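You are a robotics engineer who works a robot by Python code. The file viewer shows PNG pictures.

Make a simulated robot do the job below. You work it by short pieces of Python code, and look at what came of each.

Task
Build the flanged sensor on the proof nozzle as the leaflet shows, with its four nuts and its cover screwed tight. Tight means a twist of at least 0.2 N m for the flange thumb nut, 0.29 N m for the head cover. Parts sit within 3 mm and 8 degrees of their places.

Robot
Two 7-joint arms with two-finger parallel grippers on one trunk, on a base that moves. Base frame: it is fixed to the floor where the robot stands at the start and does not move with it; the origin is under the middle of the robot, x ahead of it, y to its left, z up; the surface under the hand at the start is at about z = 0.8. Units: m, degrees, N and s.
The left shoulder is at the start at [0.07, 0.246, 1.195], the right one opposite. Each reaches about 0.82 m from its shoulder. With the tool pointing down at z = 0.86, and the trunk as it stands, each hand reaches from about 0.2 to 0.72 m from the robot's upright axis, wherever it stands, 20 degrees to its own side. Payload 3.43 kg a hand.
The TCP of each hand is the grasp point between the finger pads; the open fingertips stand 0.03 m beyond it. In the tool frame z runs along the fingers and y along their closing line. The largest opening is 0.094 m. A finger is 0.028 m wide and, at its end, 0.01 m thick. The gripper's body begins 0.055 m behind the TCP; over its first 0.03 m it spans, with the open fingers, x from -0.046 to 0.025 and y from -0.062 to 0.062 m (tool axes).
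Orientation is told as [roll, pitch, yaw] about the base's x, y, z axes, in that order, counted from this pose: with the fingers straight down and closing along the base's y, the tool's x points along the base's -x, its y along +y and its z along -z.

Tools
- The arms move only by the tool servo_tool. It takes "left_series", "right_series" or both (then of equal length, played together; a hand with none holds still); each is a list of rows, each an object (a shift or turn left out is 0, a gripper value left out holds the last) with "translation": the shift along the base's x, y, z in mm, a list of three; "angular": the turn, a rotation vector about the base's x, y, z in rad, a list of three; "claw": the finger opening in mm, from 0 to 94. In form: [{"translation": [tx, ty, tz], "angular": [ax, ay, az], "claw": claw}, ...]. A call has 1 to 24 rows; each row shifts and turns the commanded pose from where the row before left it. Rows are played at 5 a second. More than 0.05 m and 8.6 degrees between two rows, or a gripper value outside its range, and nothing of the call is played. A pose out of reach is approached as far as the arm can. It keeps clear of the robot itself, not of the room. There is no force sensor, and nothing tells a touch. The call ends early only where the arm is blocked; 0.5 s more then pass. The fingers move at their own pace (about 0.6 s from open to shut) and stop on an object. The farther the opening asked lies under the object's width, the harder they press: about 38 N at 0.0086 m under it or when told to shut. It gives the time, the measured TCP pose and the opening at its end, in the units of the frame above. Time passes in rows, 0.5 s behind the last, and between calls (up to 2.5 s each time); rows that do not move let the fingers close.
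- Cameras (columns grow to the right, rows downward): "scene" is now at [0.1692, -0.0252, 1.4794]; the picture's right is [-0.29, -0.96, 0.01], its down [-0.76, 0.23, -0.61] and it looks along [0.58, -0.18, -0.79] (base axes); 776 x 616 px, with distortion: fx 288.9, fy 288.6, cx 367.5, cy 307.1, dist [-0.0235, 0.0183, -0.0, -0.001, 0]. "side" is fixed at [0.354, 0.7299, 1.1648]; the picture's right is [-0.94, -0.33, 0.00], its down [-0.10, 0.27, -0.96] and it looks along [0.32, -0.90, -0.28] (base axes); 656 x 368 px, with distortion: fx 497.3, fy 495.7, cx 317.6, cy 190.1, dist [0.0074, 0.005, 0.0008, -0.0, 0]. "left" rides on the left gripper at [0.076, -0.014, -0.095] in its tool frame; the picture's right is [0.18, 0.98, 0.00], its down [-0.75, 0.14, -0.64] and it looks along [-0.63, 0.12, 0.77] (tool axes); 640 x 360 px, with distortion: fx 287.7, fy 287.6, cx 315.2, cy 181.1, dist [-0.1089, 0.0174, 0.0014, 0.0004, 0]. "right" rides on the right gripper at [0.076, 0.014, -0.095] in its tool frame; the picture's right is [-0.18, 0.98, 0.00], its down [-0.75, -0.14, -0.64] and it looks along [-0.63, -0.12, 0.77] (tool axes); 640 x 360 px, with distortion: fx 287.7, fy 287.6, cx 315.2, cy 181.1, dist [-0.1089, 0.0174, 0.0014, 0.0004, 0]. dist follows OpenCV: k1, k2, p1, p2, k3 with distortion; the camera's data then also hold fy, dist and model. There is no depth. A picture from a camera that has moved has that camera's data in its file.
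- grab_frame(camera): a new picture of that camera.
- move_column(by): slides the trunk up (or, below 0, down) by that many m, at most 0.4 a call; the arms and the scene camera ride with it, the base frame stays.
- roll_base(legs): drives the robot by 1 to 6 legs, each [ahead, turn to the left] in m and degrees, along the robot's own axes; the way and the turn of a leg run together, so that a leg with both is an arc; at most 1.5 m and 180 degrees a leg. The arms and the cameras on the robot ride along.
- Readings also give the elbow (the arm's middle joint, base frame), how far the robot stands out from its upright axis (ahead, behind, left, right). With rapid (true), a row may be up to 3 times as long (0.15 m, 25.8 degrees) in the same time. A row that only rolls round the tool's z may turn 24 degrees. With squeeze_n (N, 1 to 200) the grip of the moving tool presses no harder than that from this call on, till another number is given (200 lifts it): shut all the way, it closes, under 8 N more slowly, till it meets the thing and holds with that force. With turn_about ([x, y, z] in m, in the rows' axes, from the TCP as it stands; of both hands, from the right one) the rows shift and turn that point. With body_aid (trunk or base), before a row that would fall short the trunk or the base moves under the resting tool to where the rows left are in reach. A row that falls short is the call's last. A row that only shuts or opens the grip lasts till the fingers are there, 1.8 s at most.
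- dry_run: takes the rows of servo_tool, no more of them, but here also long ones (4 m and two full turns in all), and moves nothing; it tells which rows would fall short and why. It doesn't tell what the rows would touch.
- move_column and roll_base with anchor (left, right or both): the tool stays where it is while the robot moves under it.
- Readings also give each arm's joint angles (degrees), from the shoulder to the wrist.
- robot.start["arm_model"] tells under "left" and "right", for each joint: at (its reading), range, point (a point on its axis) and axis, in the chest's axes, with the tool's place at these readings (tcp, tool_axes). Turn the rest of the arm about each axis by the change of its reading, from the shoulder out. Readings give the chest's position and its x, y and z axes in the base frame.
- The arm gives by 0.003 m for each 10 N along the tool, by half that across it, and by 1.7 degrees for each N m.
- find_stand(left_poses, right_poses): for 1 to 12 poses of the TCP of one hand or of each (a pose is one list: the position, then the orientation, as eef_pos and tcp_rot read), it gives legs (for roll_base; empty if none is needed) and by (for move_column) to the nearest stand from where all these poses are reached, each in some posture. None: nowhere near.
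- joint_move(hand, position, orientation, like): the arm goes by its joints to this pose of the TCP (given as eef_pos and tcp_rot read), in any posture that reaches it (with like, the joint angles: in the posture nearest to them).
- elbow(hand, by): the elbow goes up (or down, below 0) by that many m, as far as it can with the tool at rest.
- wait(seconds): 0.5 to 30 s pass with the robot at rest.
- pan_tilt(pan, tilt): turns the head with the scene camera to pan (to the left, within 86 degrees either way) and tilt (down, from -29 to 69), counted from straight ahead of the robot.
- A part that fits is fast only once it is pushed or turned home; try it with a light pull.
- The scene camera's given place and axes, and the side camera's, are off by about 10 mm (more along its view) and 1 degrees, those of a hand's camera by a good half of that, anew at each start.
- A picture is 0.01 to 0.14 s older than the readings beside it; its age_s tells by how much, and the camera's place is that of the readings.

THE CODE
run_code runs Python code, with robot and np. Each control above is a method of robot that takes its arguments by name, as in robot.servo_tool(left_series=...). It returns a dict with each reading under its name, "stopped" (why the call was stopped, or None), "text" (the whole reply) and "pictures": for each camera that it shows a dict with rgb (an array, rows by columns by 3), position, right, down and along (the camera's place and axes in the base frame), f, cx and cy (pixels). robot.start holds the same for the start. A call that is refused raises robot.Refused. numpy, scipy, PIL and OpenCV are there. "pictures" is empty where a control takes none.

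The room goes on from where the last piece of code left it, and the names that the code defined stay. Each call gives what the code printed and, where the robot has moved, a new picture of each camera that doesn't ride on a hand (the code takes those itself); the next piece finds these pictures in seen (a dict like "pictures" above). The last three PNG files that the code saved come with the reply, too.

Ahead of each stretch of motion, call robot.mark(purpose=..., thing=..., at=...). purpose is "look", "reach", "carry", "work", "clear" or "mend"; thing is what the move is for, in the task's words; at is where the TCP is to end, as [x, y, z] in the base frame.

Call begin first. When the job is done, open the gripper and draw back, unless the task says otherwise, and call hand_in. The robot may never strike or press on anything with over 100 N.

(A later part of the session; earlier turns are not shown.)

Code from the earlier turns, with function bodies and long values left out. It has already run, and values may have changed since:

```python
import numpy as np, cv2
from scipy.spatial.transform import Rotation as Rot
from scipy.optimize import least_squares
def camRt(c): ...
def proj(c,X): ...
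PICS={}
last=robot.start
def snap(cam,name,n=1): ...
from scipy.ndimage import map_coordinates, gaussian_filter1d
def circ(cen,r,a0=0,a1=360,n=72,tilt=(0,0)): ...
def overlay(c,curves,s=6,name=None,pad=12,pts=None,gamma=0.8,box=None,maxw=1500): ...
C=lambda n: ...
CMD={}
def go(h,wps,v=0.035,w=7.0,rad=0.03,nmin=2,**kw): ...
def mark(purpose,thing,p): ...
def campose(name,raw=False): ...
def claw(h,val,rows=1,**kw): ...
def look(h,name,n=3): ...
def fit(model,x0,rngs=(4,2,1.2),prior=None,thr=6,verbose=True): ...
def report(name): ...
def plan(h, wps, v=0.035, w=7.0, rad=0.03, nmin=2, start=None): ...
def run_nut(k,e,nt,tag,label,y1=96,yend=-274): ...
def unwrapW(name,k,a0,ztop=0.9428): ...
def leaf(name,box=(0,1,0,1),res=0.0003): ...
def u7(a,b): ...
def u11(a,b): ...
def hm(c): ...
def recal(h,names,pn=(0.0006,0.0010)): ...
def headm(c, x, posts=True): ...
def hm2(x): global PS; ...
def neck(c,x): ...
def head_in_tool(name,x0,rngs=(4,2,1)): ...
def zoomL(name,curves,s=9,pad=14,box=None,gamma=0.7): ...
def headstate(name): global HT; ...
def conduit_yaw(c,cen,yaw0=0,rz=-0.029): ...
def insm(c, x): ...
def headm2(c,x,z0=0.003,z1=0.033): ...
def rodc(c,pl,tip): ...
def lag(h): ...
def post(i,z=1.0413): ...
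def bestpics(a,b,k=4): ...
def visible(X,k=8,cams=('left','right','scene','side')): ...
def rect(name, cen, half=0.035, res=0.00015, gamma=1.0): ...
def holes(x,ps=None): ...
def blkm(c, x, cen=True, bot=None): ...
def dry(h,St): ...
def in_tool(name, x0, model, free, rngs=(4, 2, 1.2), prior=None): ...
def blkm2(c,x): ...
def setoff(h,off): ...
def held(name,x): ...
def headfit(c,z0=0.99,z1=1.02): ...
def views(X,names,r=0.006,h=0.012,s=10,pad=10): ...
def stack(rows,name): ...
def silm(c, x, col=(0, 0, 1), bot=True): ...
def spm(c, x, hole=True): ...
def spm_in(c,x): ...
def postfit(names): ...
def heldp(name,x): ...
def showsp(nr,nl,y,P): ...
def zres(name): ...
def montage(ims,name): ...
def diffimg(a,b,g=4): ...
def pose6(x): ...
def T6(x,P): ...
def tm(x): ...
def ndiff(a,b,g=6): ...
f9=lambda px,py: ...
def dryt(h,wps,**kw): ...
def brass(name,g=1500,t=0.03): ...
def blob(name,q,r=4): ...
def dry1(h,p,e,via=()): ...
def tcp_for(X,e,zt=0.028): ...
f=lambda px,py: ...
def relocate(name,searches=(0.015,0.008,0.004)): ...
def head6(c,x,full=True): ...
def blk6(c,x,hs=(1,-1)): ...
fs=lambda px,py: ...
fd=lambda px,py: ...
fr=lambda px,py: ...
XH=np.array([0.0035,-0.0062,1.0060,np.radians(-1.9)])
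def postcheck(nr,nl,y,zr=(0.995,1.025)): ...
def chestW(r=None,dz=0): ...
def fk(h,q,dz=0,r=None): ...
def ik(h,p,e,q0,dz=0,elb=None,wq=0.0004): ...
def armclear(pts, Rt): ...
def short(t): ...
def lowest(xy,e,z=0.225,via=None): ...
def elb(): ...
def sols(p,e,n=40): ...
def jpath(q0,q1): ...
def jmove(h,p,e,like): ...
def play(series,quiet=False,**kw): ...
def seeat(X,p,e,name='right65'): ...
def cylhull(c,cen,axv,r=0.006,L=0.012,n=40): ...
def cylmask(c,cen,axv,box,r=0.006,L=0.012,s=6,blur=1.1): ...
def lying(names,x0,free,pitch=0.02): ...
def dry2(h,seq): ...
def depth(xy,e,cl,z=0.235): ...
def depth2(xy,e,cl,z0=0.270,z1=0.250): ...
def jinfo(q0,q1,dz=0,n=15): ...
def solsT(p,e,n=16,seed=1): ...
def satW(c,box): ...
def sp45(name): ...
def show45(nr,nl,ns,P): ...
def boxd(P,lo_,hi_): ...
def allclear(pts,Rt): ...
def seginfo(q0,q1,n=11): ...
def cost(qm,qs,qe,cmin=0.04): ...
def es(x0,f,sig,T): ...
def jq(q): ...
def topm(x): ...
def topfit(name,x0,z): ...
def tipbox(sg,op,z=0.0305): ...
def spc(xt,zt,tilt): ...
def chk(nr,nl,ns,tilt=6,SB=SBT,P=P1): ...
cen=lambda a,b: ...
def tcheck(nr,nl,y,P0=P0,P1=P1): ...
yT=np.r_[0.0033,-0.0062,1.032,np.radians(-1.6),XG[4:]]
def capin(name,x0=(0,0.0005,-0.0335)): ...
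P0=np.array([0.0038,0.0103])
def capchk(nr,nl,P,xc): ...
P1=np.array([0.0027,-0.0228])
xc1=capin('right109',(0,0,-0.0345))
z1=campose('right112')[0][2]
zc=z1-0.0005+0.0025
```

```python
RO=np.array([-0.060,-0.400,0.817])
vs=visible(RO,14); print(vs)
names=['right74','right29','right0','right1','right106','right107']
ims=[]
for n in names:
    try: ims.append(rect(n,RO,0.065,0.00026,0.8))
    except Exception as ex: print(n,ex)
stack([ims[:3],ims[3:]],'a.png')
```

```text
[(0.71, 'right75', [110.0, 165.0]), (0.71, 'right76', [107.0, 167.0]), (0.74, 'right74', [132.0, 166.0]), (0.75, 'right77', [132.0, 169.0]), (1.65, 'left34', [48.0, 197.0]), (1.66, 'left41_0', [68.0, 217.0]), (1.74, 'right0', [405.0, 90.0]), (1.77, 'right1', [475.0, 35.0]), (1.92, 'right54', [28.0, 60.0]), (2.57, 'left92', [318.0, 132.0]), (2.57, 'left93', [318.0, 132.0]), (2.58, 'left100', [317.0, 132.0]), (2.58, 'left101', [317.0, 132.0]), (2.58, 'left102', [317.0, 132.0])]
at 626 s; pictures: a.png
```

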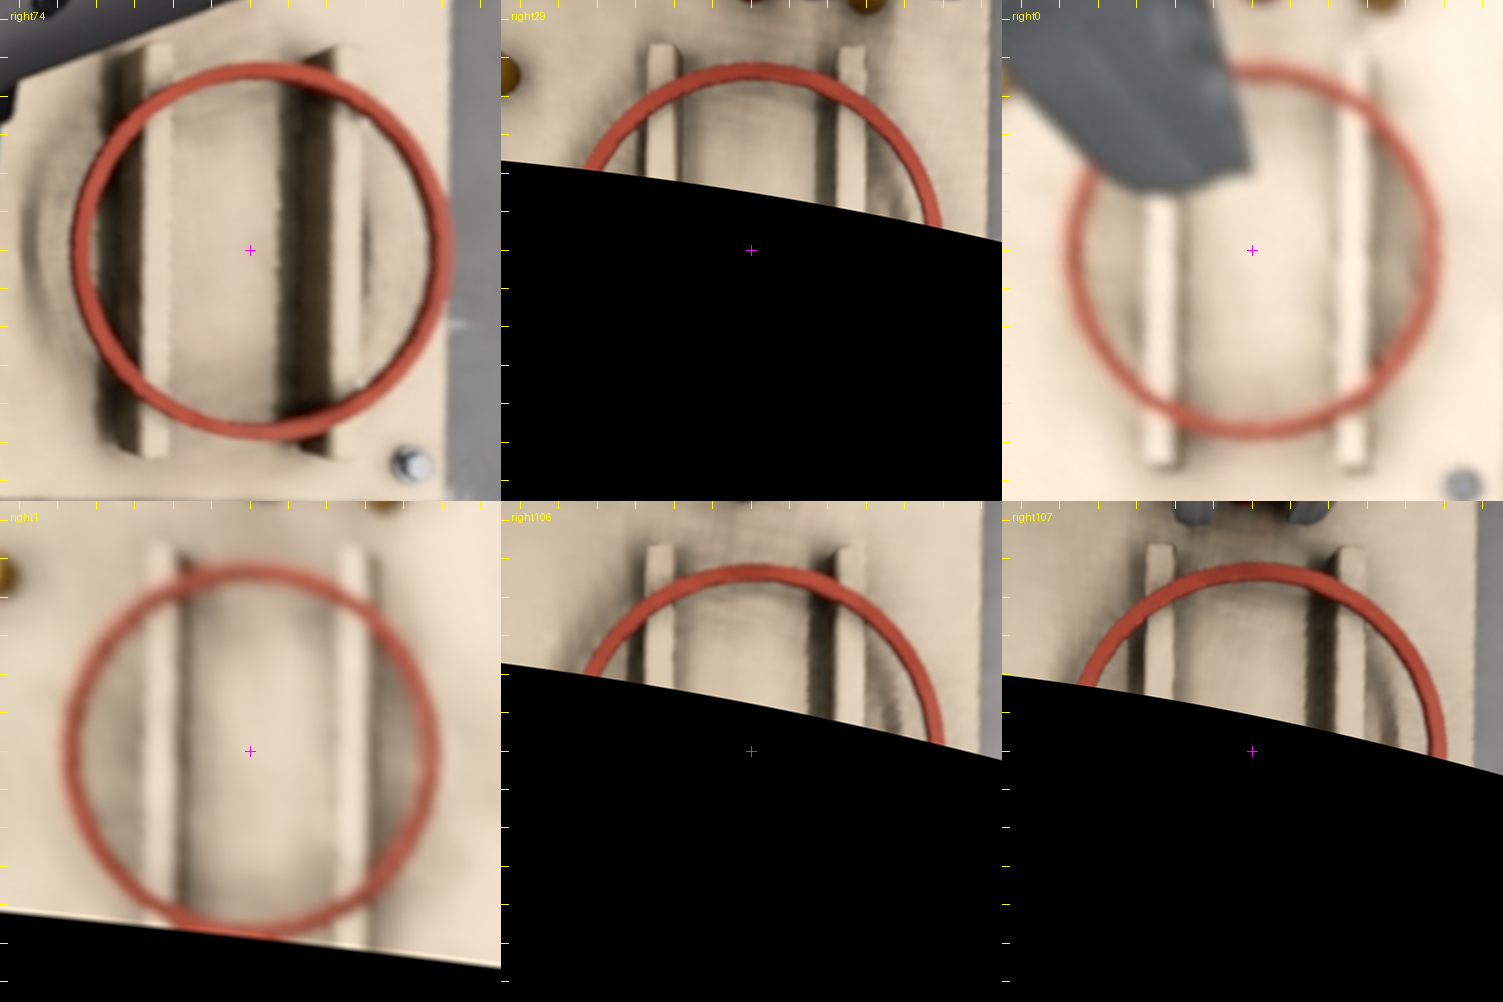

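```python
def ringpts(x,n=72):
    R=Rot.from_rotvec([x[4],x[5],0]).as_matrix() if len(x)>4 else np.eye(3)
    a=np.linspace(0,2*np.pi,n,endpoint=False); return np.array(x[:3])+np.stack([x[3]*np.cos(a),x[3]*np.sin(a),0*a],1)@R.T
def ridge(name,x,half=0.006,n=72,minc=0.06):
    c=C(name); A=np.asarray(PICS[name]['rgbf'] if 'rgbf' in PICS[name] else PICS[name]['rgb']).astype(float)
    red=(A[...,0]-A[...,1])/(A[...,0]+A[...,1]+40); P=ringpts(x,n); q=proj(c,P); t=np.roll(q,-1,0)-np.roll(q,1,0); t/=np.linalg.norm(t,axis=1)[:,None]; nr=np.stack([t[:,1],-t[:,0]],1)
    R_,t_=camRt(c); dist=((P-t_)@R_.T)[:,2]; out=[]
    for i in range(n):
        if dist[i]<0.03: continue
        w=max(4,half/dist[i]*c['f']); s=np.linspace(-w,w,41); S=q[i]+s[:,None]*nr[i]
        if S.min()<1 or S[:,0].max()>A.shape[1]-2 or S[:,1].max()>A.shape[0]-2: continue
        v=map_coordinates(red,[S[:,1],S[:,0]],order=1); b=np.linspace(v[:3].mean(),v[-3:].mean(),41); d=v-b
        if d.max()<minc or abs(b[0]-b[-1])>0.6*d.max(): continue
        k=np.clip(d-0.3*d.max(),0,None); m=(k*s).sum()/k.sum()
        if np.sqrt((k*(s-m)**2).sum()/k.sum())>0.4*w+0.3: continue
        out.append((i,q[i]+m*nr[i],nr[i],(d>0.5*d.max()).sum()*(s[1]-s[0])*dist[i]/c['f']))
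    return out
def ringfit(names,x0,free=(0,1,2,3),halfs=(0.008,0.005,0.005),n=72,verbose=True):
    x=np.array(x0,float); free=list(free); cs_={nm:C(nm) for nm in names}
    for h in halfs:
        E={nm:ridge(nm,x,h,n) for nm in names}
        def res(y):
            z=x.copy(); z[free]=y; o=[]
            for nm,e in E.items():
                if e: q=proj(cs_[nm],ringpts(z,n)); o+=[(q[i]-p_)@n_ for i,p_,n_,_ in e]
            return np.array(o)
        r=least_squares(res,x[free],loss='cauchy',f_scale=0.4,x_scale=1e-3); x[free]=r.x
    if verbose: print({nm:(len(e),round(float(np.median([a[3] for a in e]))*1e3,1) if e else 0) for nm,e in E.items()},'med',np.median(np.abs(r.fun)).round(2))
    return x
print([(n,len(PICS[n].get('sp',[]))) for n in ('right74','right75','right76','right77','right106','right107','right108','right29','right0','right1')])
XO=ringfit(['right74','right75','right106','right107','right29'],[-0.060,-0.402,0.817,0.047]); print(XO)
print(ringfit(['right74','right106'],XO), ringfit(['right75','right107'],XO), ringfit(['right76','right108','right0'],XO))
snap('scene','scene18',6); snap('side','side29',6)
print(ringfit(['scene18','side29'],XO))
```

```text
[('right74', 4), ('right75', 0), ('right76', 0), ('right77', 0), ('right106', 13), ('right107', 8), ('right108', 8), ('right29', 12), ('right0', 48), ('right1', 40)]
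{'right74': (72, 4.0), 'right75': (72, 4.0), 'right106': (29, 4.2), 'right107': (31, 4.2), 'right29': (27, 4.2)} med 0.31
[-0.0604 -0.4007  0.8188  0.0464]
{'right74': (72, 4.0), 'right106': (29, 4.0)} med 0.18
{'right75': (72, 4.0), 'right107': (31, 4.2)} med 0.38
{'right76': (65, 4.0), 'right108': (30, 4.2), 'right0': (61, 5.3)} med 0.29
[-0.0603 -0.4007  0.819   0.0463] [-0.061  -0.4005  0.8182  0.0471] [-0.0608 -0.4008  0.8185  0.0467]
{'scene18': (72, 5.7), 'side29': (51, 5.2)} med 0.16
[-0.06   -0.4023  0.816   0.0466]
at 626 s; pictures: none, as the robot has not moved
```

```python
mark('clear','red cap',[0.004,-0.022,1.097])
claw('right',20,rows=2)
if abs(last['right_opening']-0.020)>0.0012: raise RuntimeError('opening')
p0=CMD['right']['p'].copy(); tg=np.array([XO[0]+0.0012,XO[1]+0.0012,0.868])
wps=[dict(p=[p0[0],p0[1],1.103],v=0.014,rad=0.012),dict(p=[-0.05,-0.33,1.06],claw=58,rad=0.10),dict(p=tg+[0,0,0.045],rad=0.03),dict(p=tg,v=0.02)]
print(dryt('right',wps))
mark('reach','O-ring',[XO[0],XO[1],0.843])
go('right',wps)
look('right','right114',4); look('left','left127',5)
xo=ringfit(['right114'],XO,free=(0,1,3)); print(xo, ringfit(['right114','right74','right106'],XO))
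c=C('right114'); cl=C('left127')
x6=fit(lambda x:head6(cl,x)[:2],[XH[0],XH[1],XH[2],XH[3],0,0],rngs=(3,1.5,1),prior=[0.0005,0.0005,0.0005,0.001,0.02,0.02]); print(x6[:3],np.degrees(x6[3:]))
montage([overlay(c,[ringpts(xo)],4,pad=15),zoomL('left127',[circ(XH[:3],0.0439),circ(yT[:3],0.022)]+[circ(np.r_[P,z],0.0061) for P in(P0,P1) for z in(1.0332,1.046)],s=8,pad=14)],'a.png')
```

```text
right t=626.8 cmd [ 0.0053 -0.0209  1.0702] [ 0.  0. 88.] | meas-cmd [-0.6 -1.5 -0.6] [ 0.2  0.1 -0.2] open 0.0195 j [142.0, 7.0, 47.0, 100.9, -18.2, -70.5, -10.0]
every row is in reach
right t=631.3 cmd [-0.0592 -0.3995  0.868 ] [ 0.  0. 88.] | meas-cmd [-0.8 -1.4 -1.1] [0.3 0.1 0.1] open 0.0578 j [149.2, 68.5, -1.8, 119.3, -74.3, -59.2, -36.7]
located (0, 0) right114 pose [-0.0605 -0.4012  0.865 ] [ 0.29  0.19 88.12] | pose-cmd [-1.3 -1.7 -3. ] abs [-1.3 -1.7 -3. ]
located (23, np.float64(0.1431147842165294)) left127 pose [0.0671 0.1408 1.0987] [  -0.27  -35.17 -109.27] | pose-cmd [ 0.1  1.2 -1.3] abs [-1.5  1.6 -1.1]
{'right114': (57, 3.7)} med 0.11
{'right114': (57, 4.0), 'right74': (72, 4.0), 'right106': (29, 4.2)} med 0.4
[-0.061  -0.4013  0.8188  0.0458] [-0.0604 -0.4009  0.8187  0.0463]
fit n [59, 62] med|r| 0.21
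[ 0.0032 -0.0064  1.0061] [-1.9    -0.2278  0.116 ]
at 631 s; pictures: scene, side, a.png
```

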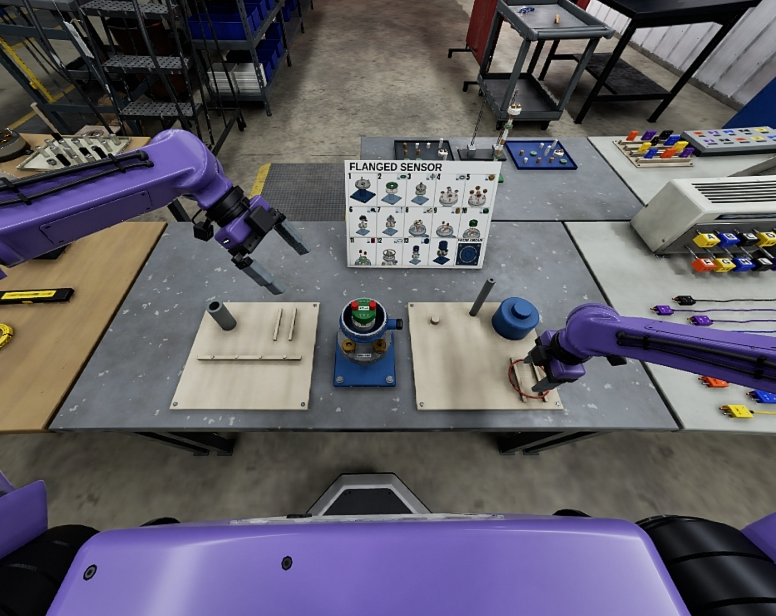

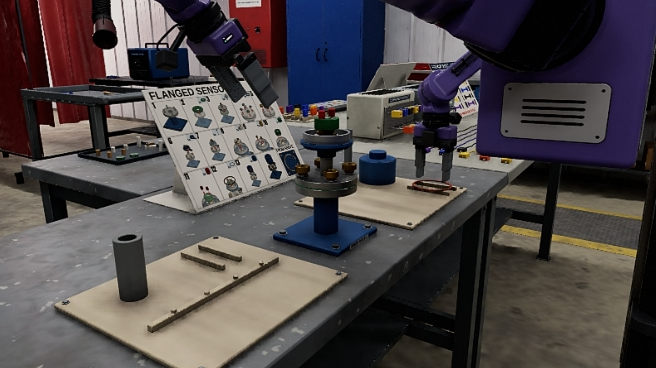

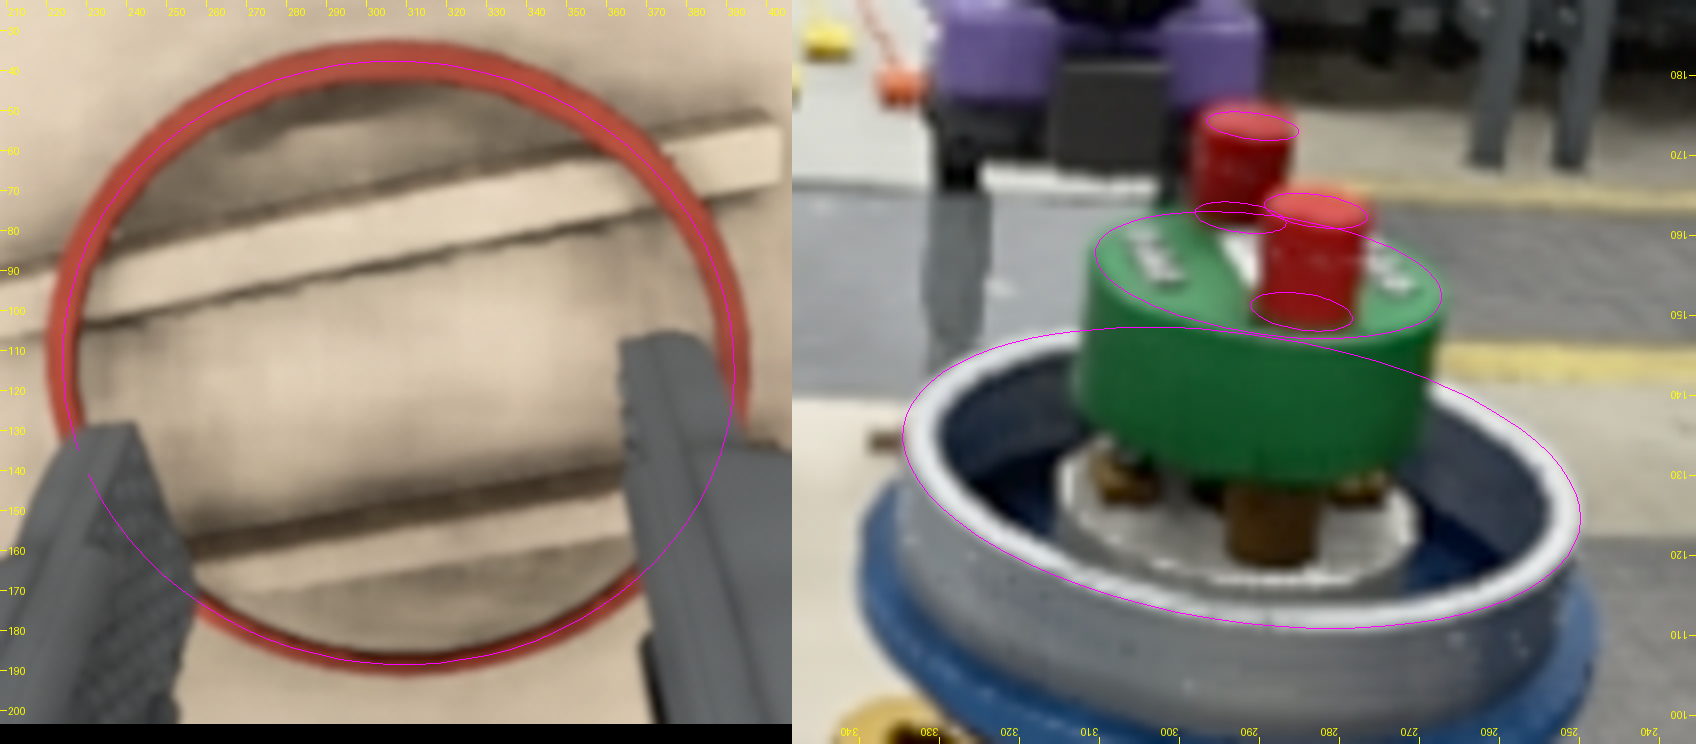

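```python
xo=ringfit(['right114'],[xo[0],xo[1],xo[2],0.0464],free=(0,1,2)); rel=xo[:3]-campose('right114')[0]; print('ring rel tool',rel*1e3)
tg=CMD['right']['p']+rel+[0,0,0.0242]; print(tg)
go('right',[dict(p=tg)],v=0.009)
snap('right','right115',4); print(relocate('right115')); report('right115')
xo=ringfit(['right115'],[xo[0],xo[1],xo[2],0.0464],free=(0,1,2)); rel=xo[:3]-campose('right115')[0]; print('ring rel tool',rel*1e3)
c=C('right115'); overlay(c,[ringpts(xo)],5,pad=25).save('a.png')
```

```text
{'right114': (57, 4.0)} med 0.11
ring rel tool [ -0.2925   0.8038 -47.949 ]
[-0.0595 -0.3987  0.8443]
right t=633.0 cmd [-0.0595 -0.3987  0.8443] [ 0.  0. 88.] | meas-cmd [-0.1  0.4  0.1] [0.2 0.1 0.1] open 0.0578 j [141.2, 68.9, 3.1, 117.5, -77.6, -56.8, -35.9]
(0, 0)
right115 pose [-0.0542 -0.4011  0.8416] [ 0.11  0.36 87.92] | pose-cmd [ 5.3 -2.4 -2.6] abs [ 5.3 -2.4 -2.6]
{'right115': (54, 4.2)} med 0.17
ring rel tool [ -0.6458  -0.8674 -25.5077]
at 633 s; pictures: scene, side, a.png
```

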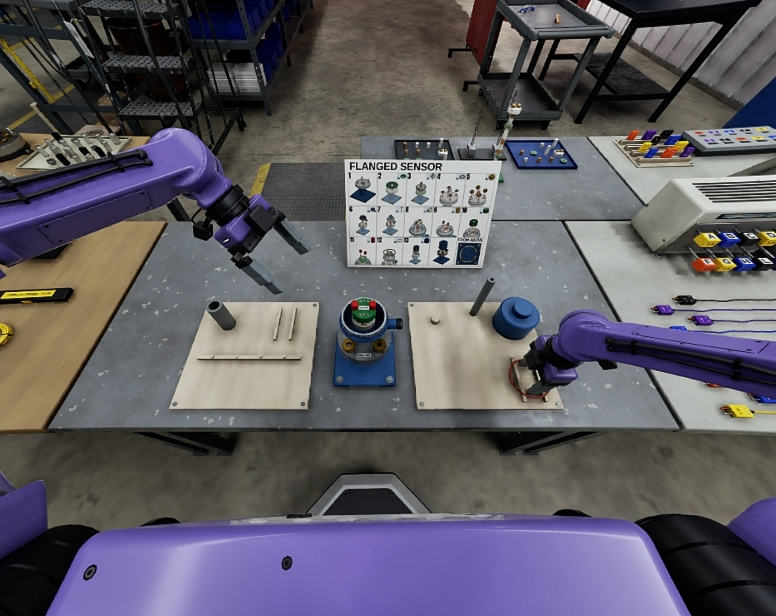

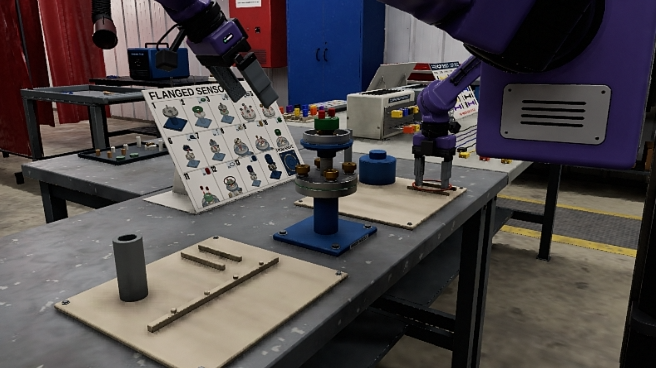

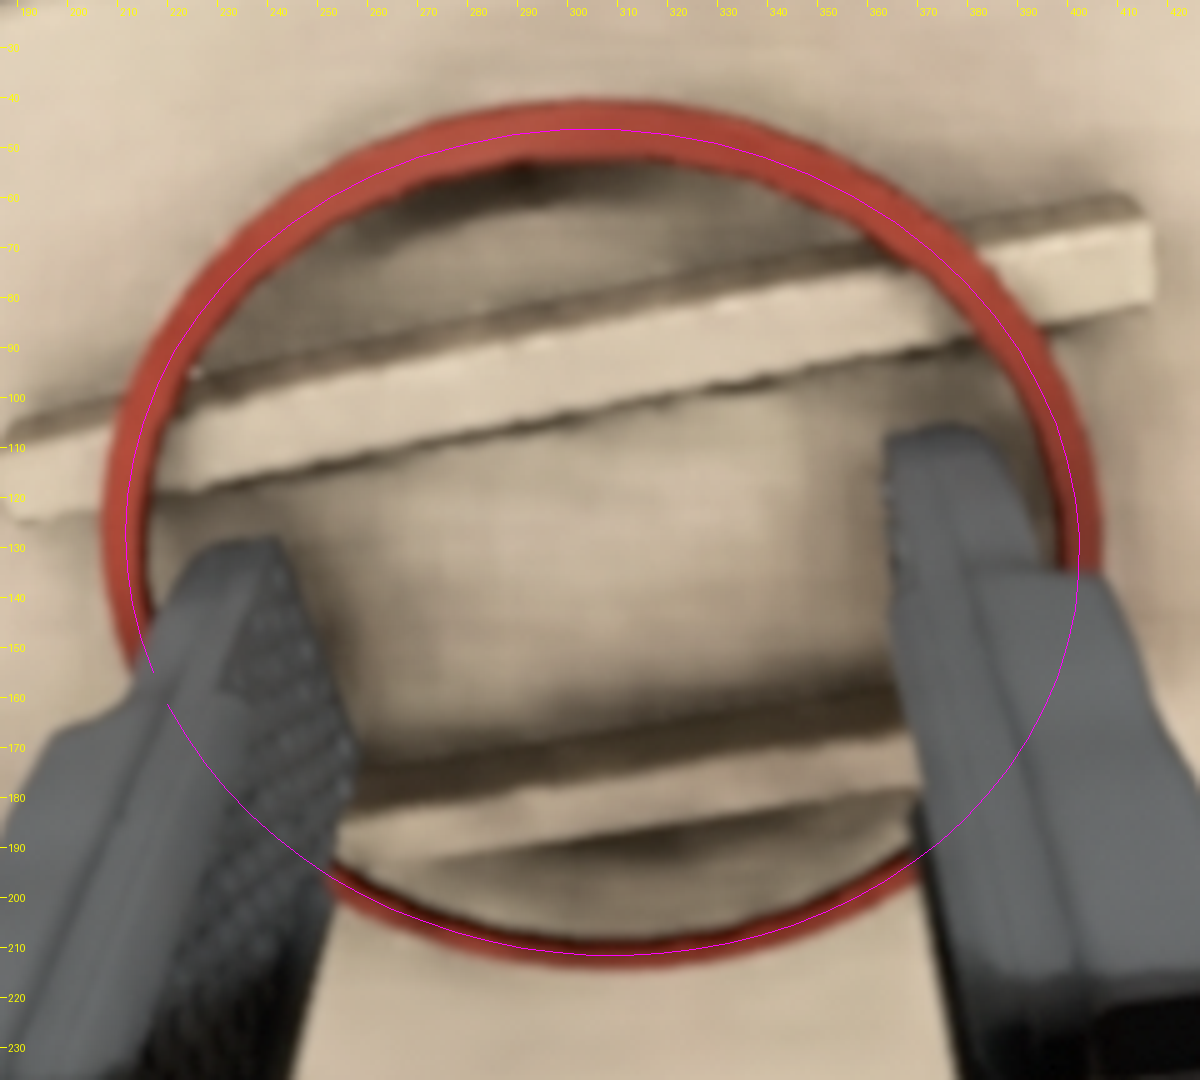

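```python
s=CMD['right']; p=s['p']+[-0.0005,-0.0006,-0.0018]
St=np.array([np.r_[0.5*(p+s['p']),s['e'],58],np.r_[p,s['e'],62],np.r_[p,s['e'],66],np.r_[p,s['e'],70],np.r_[p,s['e'],70]])
play({'right':St},squeeze_n=16)
snap('right','right116',4)
xo=ringfit(['right116'],[xo[0],xo[1],xo[2],0.0464],free=(0,1,2),halfs=(0.012,0.008,0.005,0.005)); rel=xo[:3]-campose('right116')[0]; print('ring rel tool',rel*1e3)
c=C('right116'); overlay(c,[ringpts(xo)],5,pad=25).save('a.png')
```

```text
right t=634.2 cmd [-0.06   -0.3993  0.8425] [ 0.  0. 88.] | meas-cmd [-1.1  0.2 -0.3] [ 0.2  0.1 -0.1] open 0.0669 j [140.6, 68.8, 3.3, 117.3, -77.9, -56.2, -35.9]
{'right116': (55, 4.0)} med 0.19
ring rel tool [ -0.0992  -0.0774 -23.4187]
at 634 s; pictures: scene, side, a.png
```

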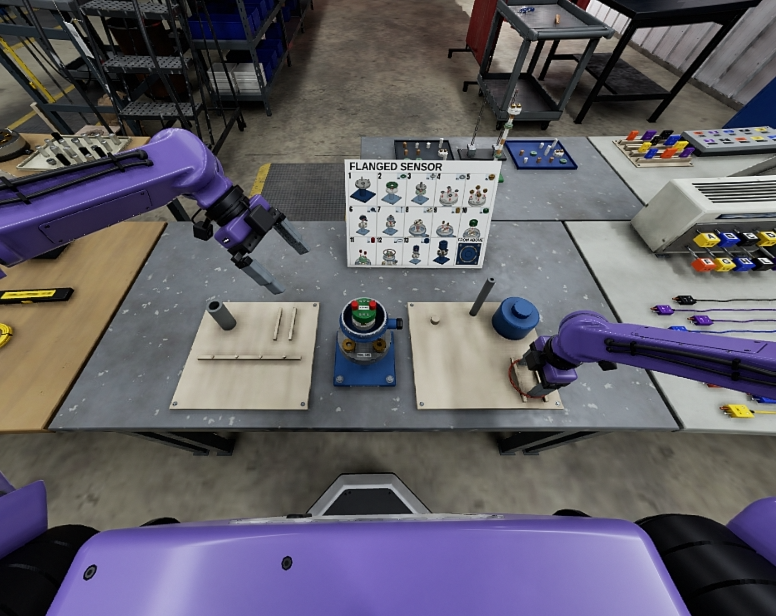

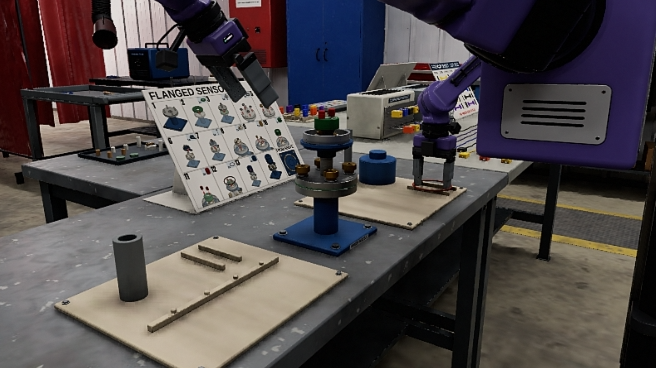

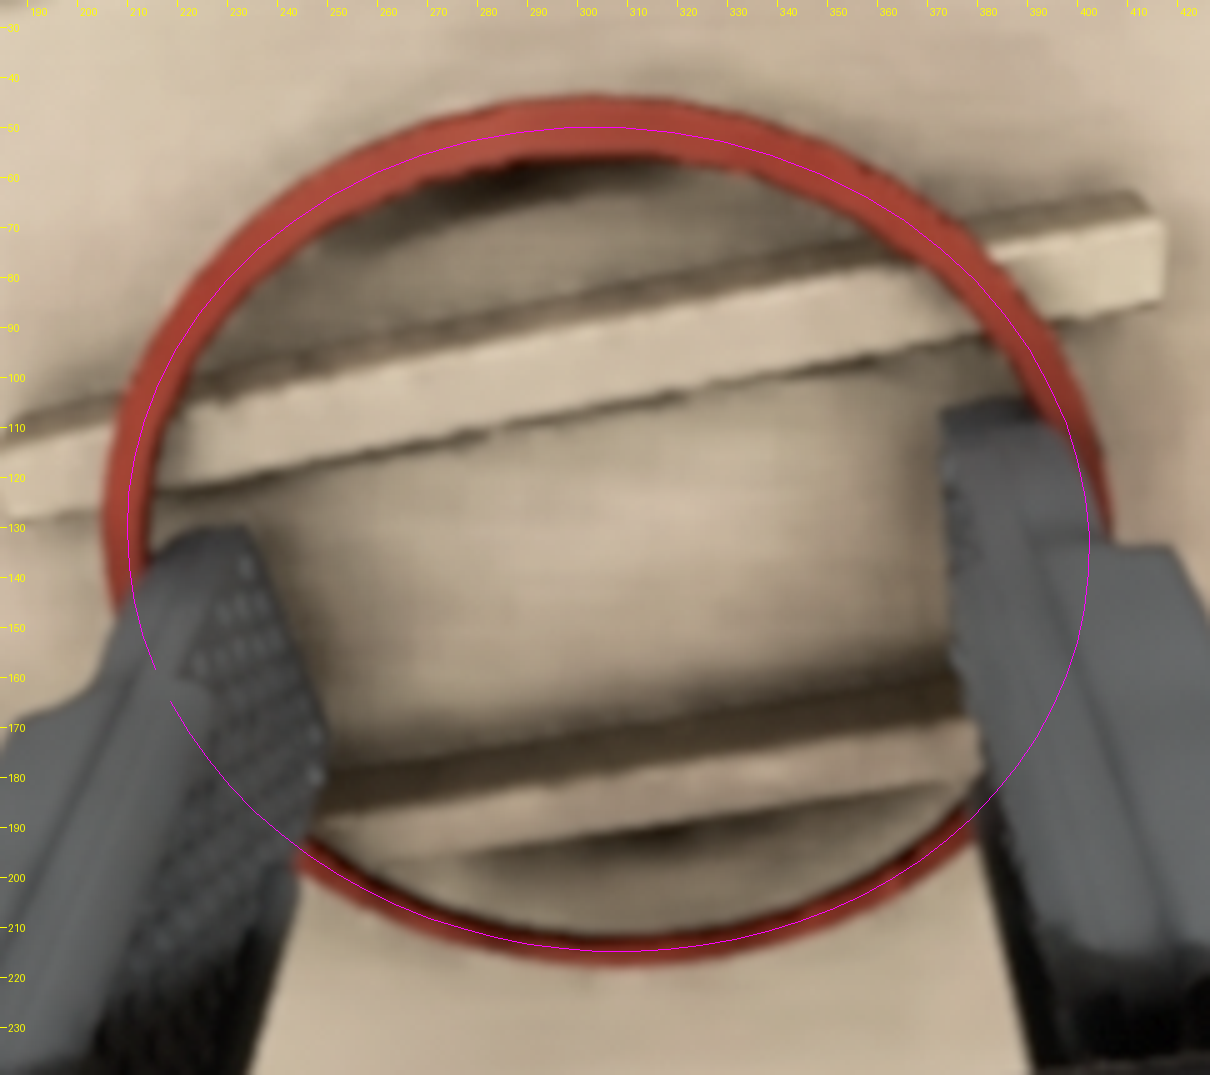

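```python
mark('carry','O-ring',[XH[0],XH[1],1.0375])
go('right',[dict(d=[0,0,0.04])],v=0.014)
snap('right','right117',4); p,e=campose('right117')
xo=ringfit(['right117'],np.r_[p+rel,0.0464,0,0],free=(0,1,2,4,5),halfs=(0.012,0.008,0.005,0.005)); print('ring rel tool',(xo[:3]-p)*1e3,np.degrees(xo[4:]),e)
c=C('right117'); overlay(c,[ringpts(xo)],4,pad=25).save('a.png')
```

```text
right t=636.0 cmd [-0.06   -0.3993  0.8825] [ 0.  0. 88.] | meas-cmd [-0.9 -0.2 -0.1] [ 0.3  0.2 -0.1] open 0.0669 j [155.4, 68.7, -5.1, 121.0, -72.2, -62.0, -36.4]
{'right117': (55, 3.5)} med 0.12
ring rel tool [ -0.2844  -0.4438 -22.913 ] [-0.5447 -0.0855] [ 0.1519  0.282  88.0349]
at 636 s; pictures: scene, side, a.png
```

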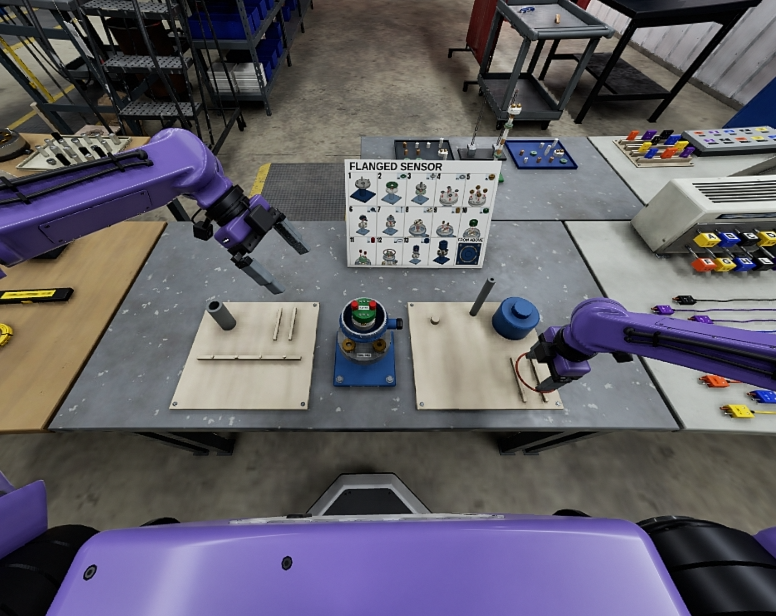

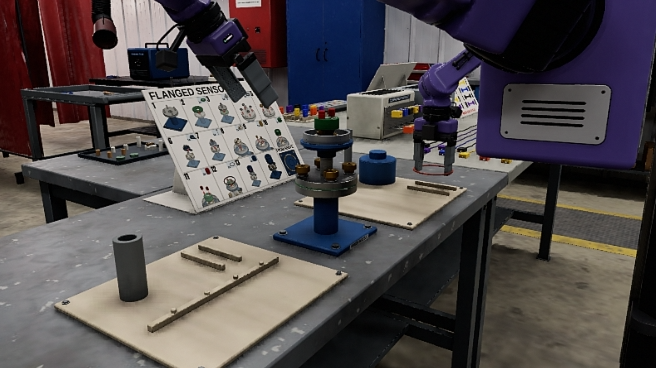

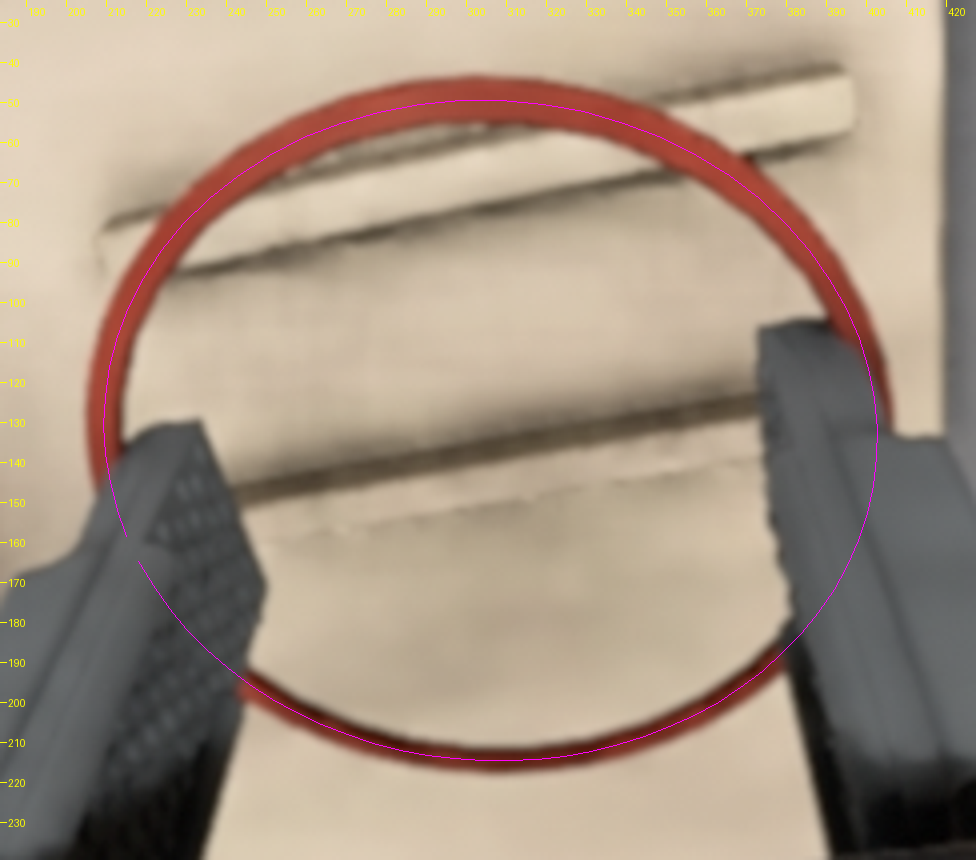

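```python
tg=np.array([0.0033+0.0015,-0.0064+0.0013,1.0415])
wps=[dict(p=[-0.045,-0.30,1.06],rad=0.10),dict(p=[-0.01,-0.10,1.112],rad=0.04),dict(p=[tg[0],tg[1],1.108],rad=0.016),dict(p=tg,v=0.012)]
St=plan('right',wps,v=0.032); dd=np.hypot(St[:,0]-0.003,St[:,1]+0.006); print(np.c_[dd,St[:,2]].round(3).tolist())
play({'right':St})
look('right','right118',5); look('left','left128',5)
def ringchk(nr,nl):
    p,e=campose(nr); c=C(nr); cl=C(nl)
    xo=ringfit([nr,nl],np.r_[p+[0,0,-0.0233],0.0464,0,0],free=(0,1,2,3,4,5),halfs=(0.006,0.005,0.005)); print('ring',xo[:4],np.degrees(xo[4:]),'rel tool',(xo[:3]-p)*1e3)
    rimm=lambda c,x:[(c,circ(x[:3],0.0439),dict(pol=-1)),(c,circ(x[:3],0.0399),dict(pol=1))]
    xr=fit(lambda x:rimm(c,x)[1:]+rimm(cl,x),XH[:3],rngs=(2,1.2,1)); print('rim',xr,'ring-rim',(xo[:3]-xr)*1e3)
    montage([overlay(c,[(ringpts(xo),(0,255,255)),circ(xr,0.0439),circ(xr,0.0399)],4.5,pad=12),zoomL(nl,[(ringpts(xo),(0,255,255)),circ(xr,0.0439),circ(xr,0.0399)],s=8,pad=10)],'a.png'); return xo,xr
xo,xr=ringchk('right118','left128')
```

```text
[[0.395, 0.888], [0.386, 0.904], [0.372, 0.929], [0.357, 0.956], [0.341, 0.983], [0.323, 1.008], [0.303, 1.03], [0.279, 1.05], [0.253, 1.065], [0.224, 1.078], [0.195, 1.086], [0.165, 1.094], [0.135, 1.102], [0.105, 1.108], [0.075, 1.11], [0.044, 1.11], [0.013, 1.109], [0.002, 1.096], [0.002, 1.085], [0.002, 1.073], [0.002, 1.062], [0.002, 1.051], [0.002, 1.044], [0.002, 1.042]]
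right t=641.5 cmd [ 0.0048 -0.0051  1.0415] [ 0.  0. 88.] | meas-cmd [-0.5 -0.9  0.5] [ 0.2  0.  -0.1] open 0.067 j [138.4, 3.6, 46.9, 99.6, -21.1, -66.6, -8.9]
located (13, np.float64(0.1773146202252744)) right118 pose [ 0.0034 -0.0066  1.0409] [ 0.11  0.12 87.93] | pose-cmd [-1.4 -1.5 -0.6] abs [-1.4 -1.5 -0.6]
located (23, np.float64(0.16265576516070546)) left128 pose [0.0672 0.1411 1.0987] [  -0.28  -35.19 -109.26] | pose-cmd [ 0.1  1.4 -1.3] abs [-1.5  1.8 -1.1]
{'right118': (52, 4.1), 'left128': (43, 5.0)} med 0.31
ring [ 0.0036 -0.0067  1.0168  0.0467] [0.4081 0.2426] rel tool [  0.1954  -0.1273 -24.0567]
fit n [34, 23, 36] med|r| 0.42
rim [ 0.0032 -0.0058  1.0058] ring-rim [ 0.4118 -0.9572 11.0418]
at 641 s; pictures: scene, side, a.png
```

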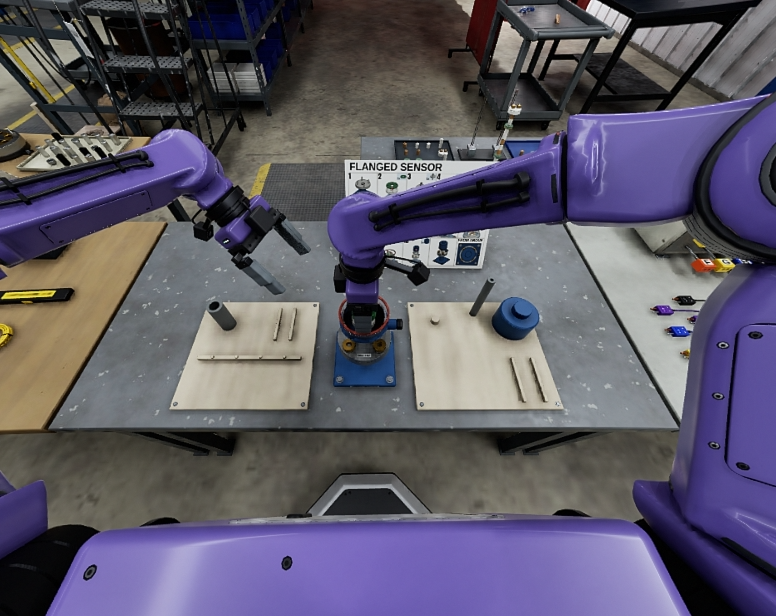

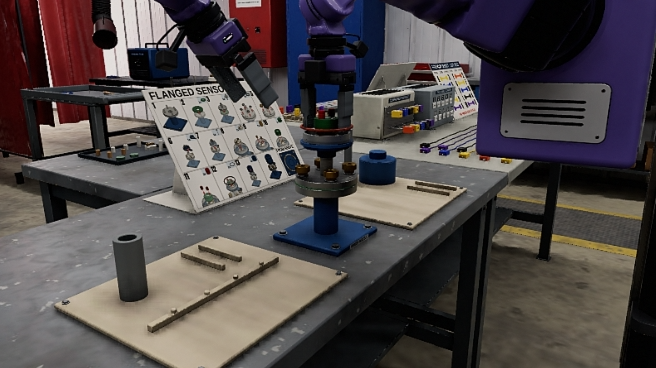

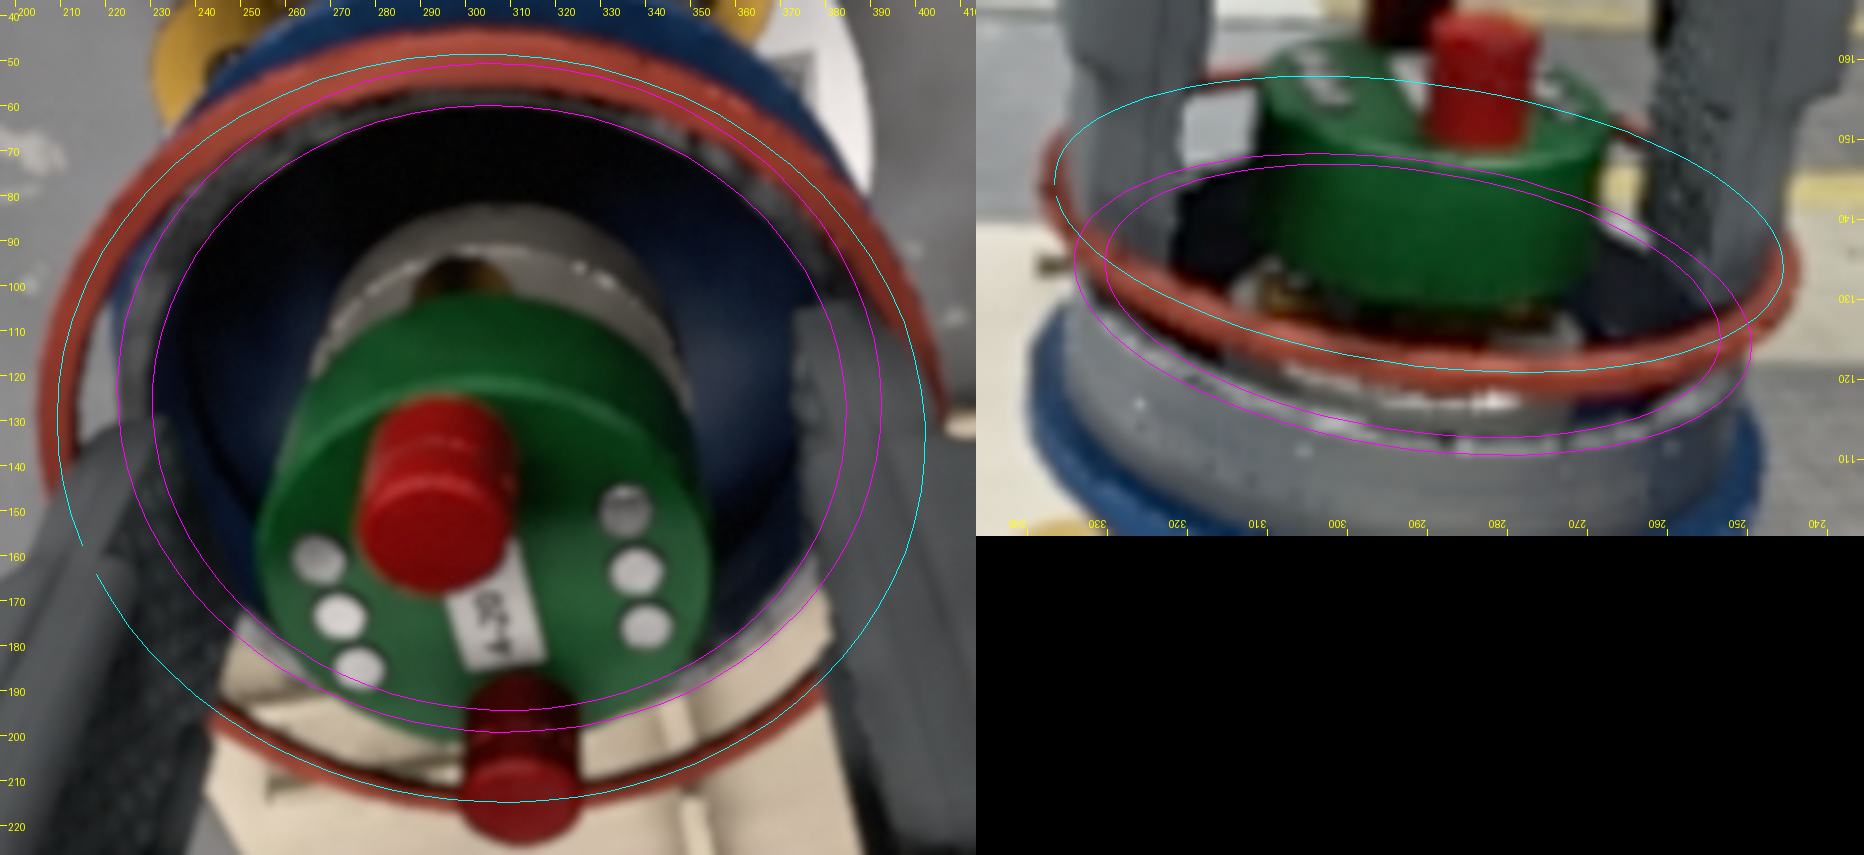

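```python
go('right',[dict(d=[-0.0003,0.0006,-0.0038])],v=0.002)
look('right','right119',6); look('left','left129',5)
xo,xr=ringchk('right119','left129')
c=C('right119')
print('rim right only',fit(lambda x:[(c,circ([x[0],x[1],1.006],0.0399),dict(pol=1))],XH[:2],rngs=(2,1.2,1)))
print('transmitter',fit(lambda x:[(c,circ([x[0],x[1],1.0322],0.0222),dict(col=(-1,1,0)))],XH[:2],rngs=(2,1.2,1)))
print('ring right only',ringfit(['right119'],xo,free=(0,1)))
```

```text
right t=642.5 cmd [ 0.0045 -0.0045  1.0377] [ 0.  0. 88.] | meas-cmd [-0.4 -0.5  0.1] [ 0.2  0.  -0.1] open 0.067 j [138.1, 3.4, 46.7, 99.6, -21.4, -66.1, -9.0]
located (13, np.float64(0.20077247824225322)) right119 pose [ 0.0028 -0.0067  1.0382] [ 0.07  0.09 87.98] | pose-cmd [-1.7 -2.2  0.5] abs [-1.7 -2.2  0.5]
located (23, np.float64(0.15008138708183236)) left129 pose [0.0671 0.141  1.0988] [  -0.27  -35.18 -109.26] | pose-cmd [ 0.1  1.4 -1.2] abs [-1.5  1.8 -1. ]
{'right119': (51, 4.2), 'left129': (43, 5.0)} med 0.28
ring [ 0.003  -0.0067  1.0141  0.0468] [0.3374 0.2014] rel tool [  0.1859  -0.0312 -24.1278]
fit n [34, 11, 16] med|r| 0.26
rim [ 0.0028 -0.0063  1.0063] ring-rim [ 0.1962 -0.4002  7.7983]
fit n [33] med|r| 0.20
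rim right only [ 0.0028 -0.0062]
fit n [5] med|r| 0.21
transmitter [ 0.0047 -0.0065]
{'right119': (51, 4.0)} med 0.25
ring right only [ 0.0029 -0.0067  1.0141  0.0468  0.0059  0.0035]
at 643 s; pictures: scene, side, a.png
```

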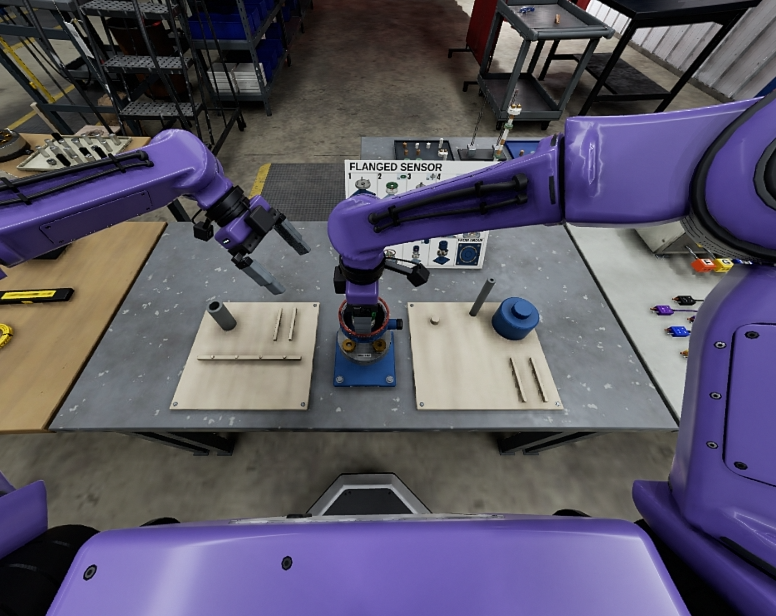

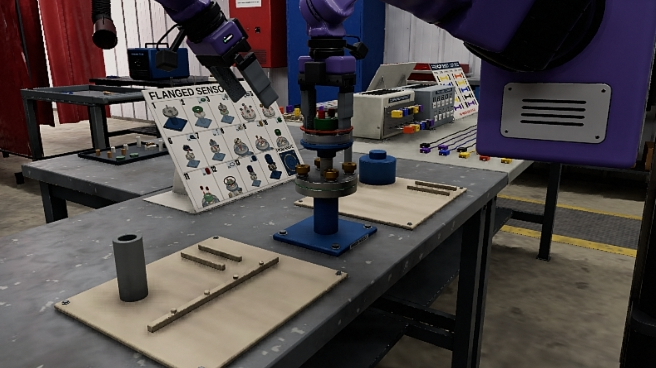

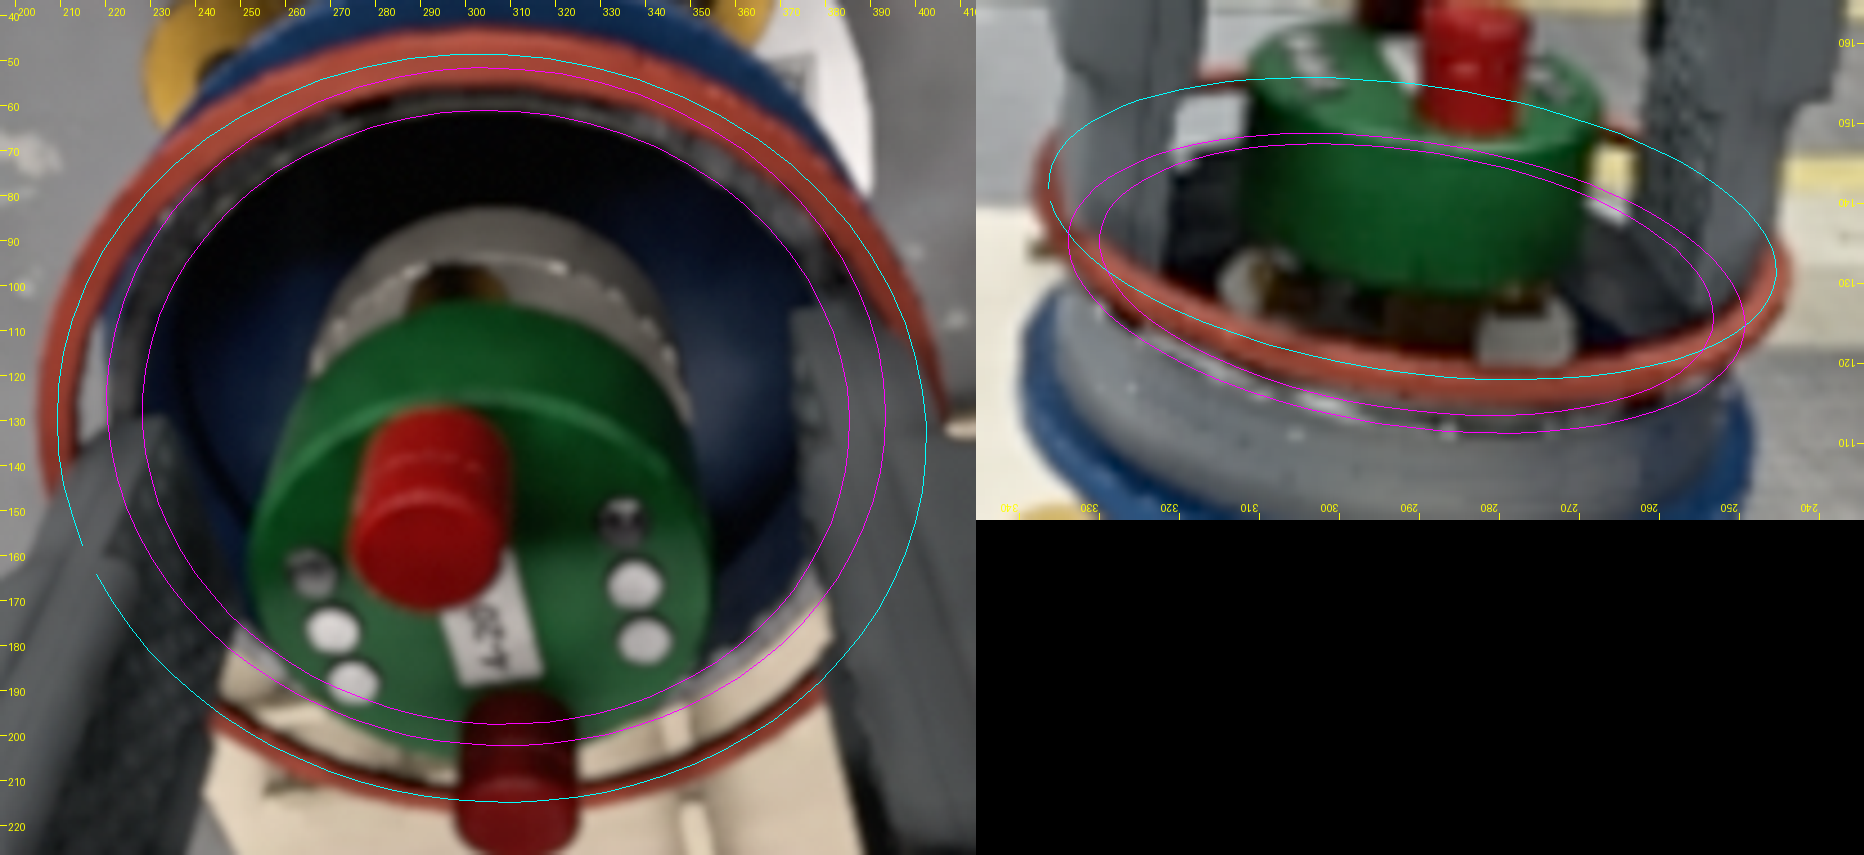

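```python
go('right',[dict(d=[-0.0001,0.0003,-0.0009])],v=0.002)
mark('clear','O-ring',[0.004,-0.006,1.10])
claw('right',61,rows=2)
look('right','right120',6); look('left','left130',5)
xo=ringfit(['right120','left130'],[0.003,-0.0063,0.9935,0.0468,0,0],free=(0,1,2,4,5),halfs=(0.008,0.005,0.005)); print(xo[:4],np.degrees(xo[4:]))
c=C('right120')
montage([overlay(c,[(ringpts(xo),(0,255,255)),circ(xr,0.0439)],4.5,pad=12),zoomL('left130',[(ringpts(xo),(0,255,255)),circ(xr,0.0439)],s=8,pad=16)],'a.png')
```

```text
right t=643.2 cmd [ 0.0044 -0.0042  1.0368] [ 0.  0. 88.] | meas-cmd [-0.4 -0.9  0.9] [ 0.1  0.  -0.1] open 0.067 j [138.1, 3.3, 46.7, 99.6, -21.5, -66.0, -8.9]
right t=644.2 cmd [ 0.0044 -0.0042  1.0368] [ 0.  0. 88.] | meas-cmd [-0.7 -0.4  0.9] [ 0.1  0.1 -0.1] open 0.0598 j [138.1, 3.2, 46.7, 99.6, -21.4, -66.1, -8.9]
located (17, np.float64(0.16221263576117764)) right120 pose [ 0.0026 -0.0058  1.0378] [ 0.02  0.12 87.85] | pose-cmd [-1.8 -1.6  1. ] abs [-1.8 -1.6  1. ]
located (23, np.float64(0.11301897106442534)) left130 pose [0.067  0.1414 1.0987] [  -0.27  -35.24 -109.28] | pose-cmd [ 0.   1.8 -1.3] abs [-1.6  2.2 -1.1]
{'right120': (32, 4.0), 'left130': (12, 4.4)} med 0.36
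[ 0.003  -0.0058  0.9923  0.0468] [-1.039   0.4587]
at 644 s; pictures: scene, side, a.png
```

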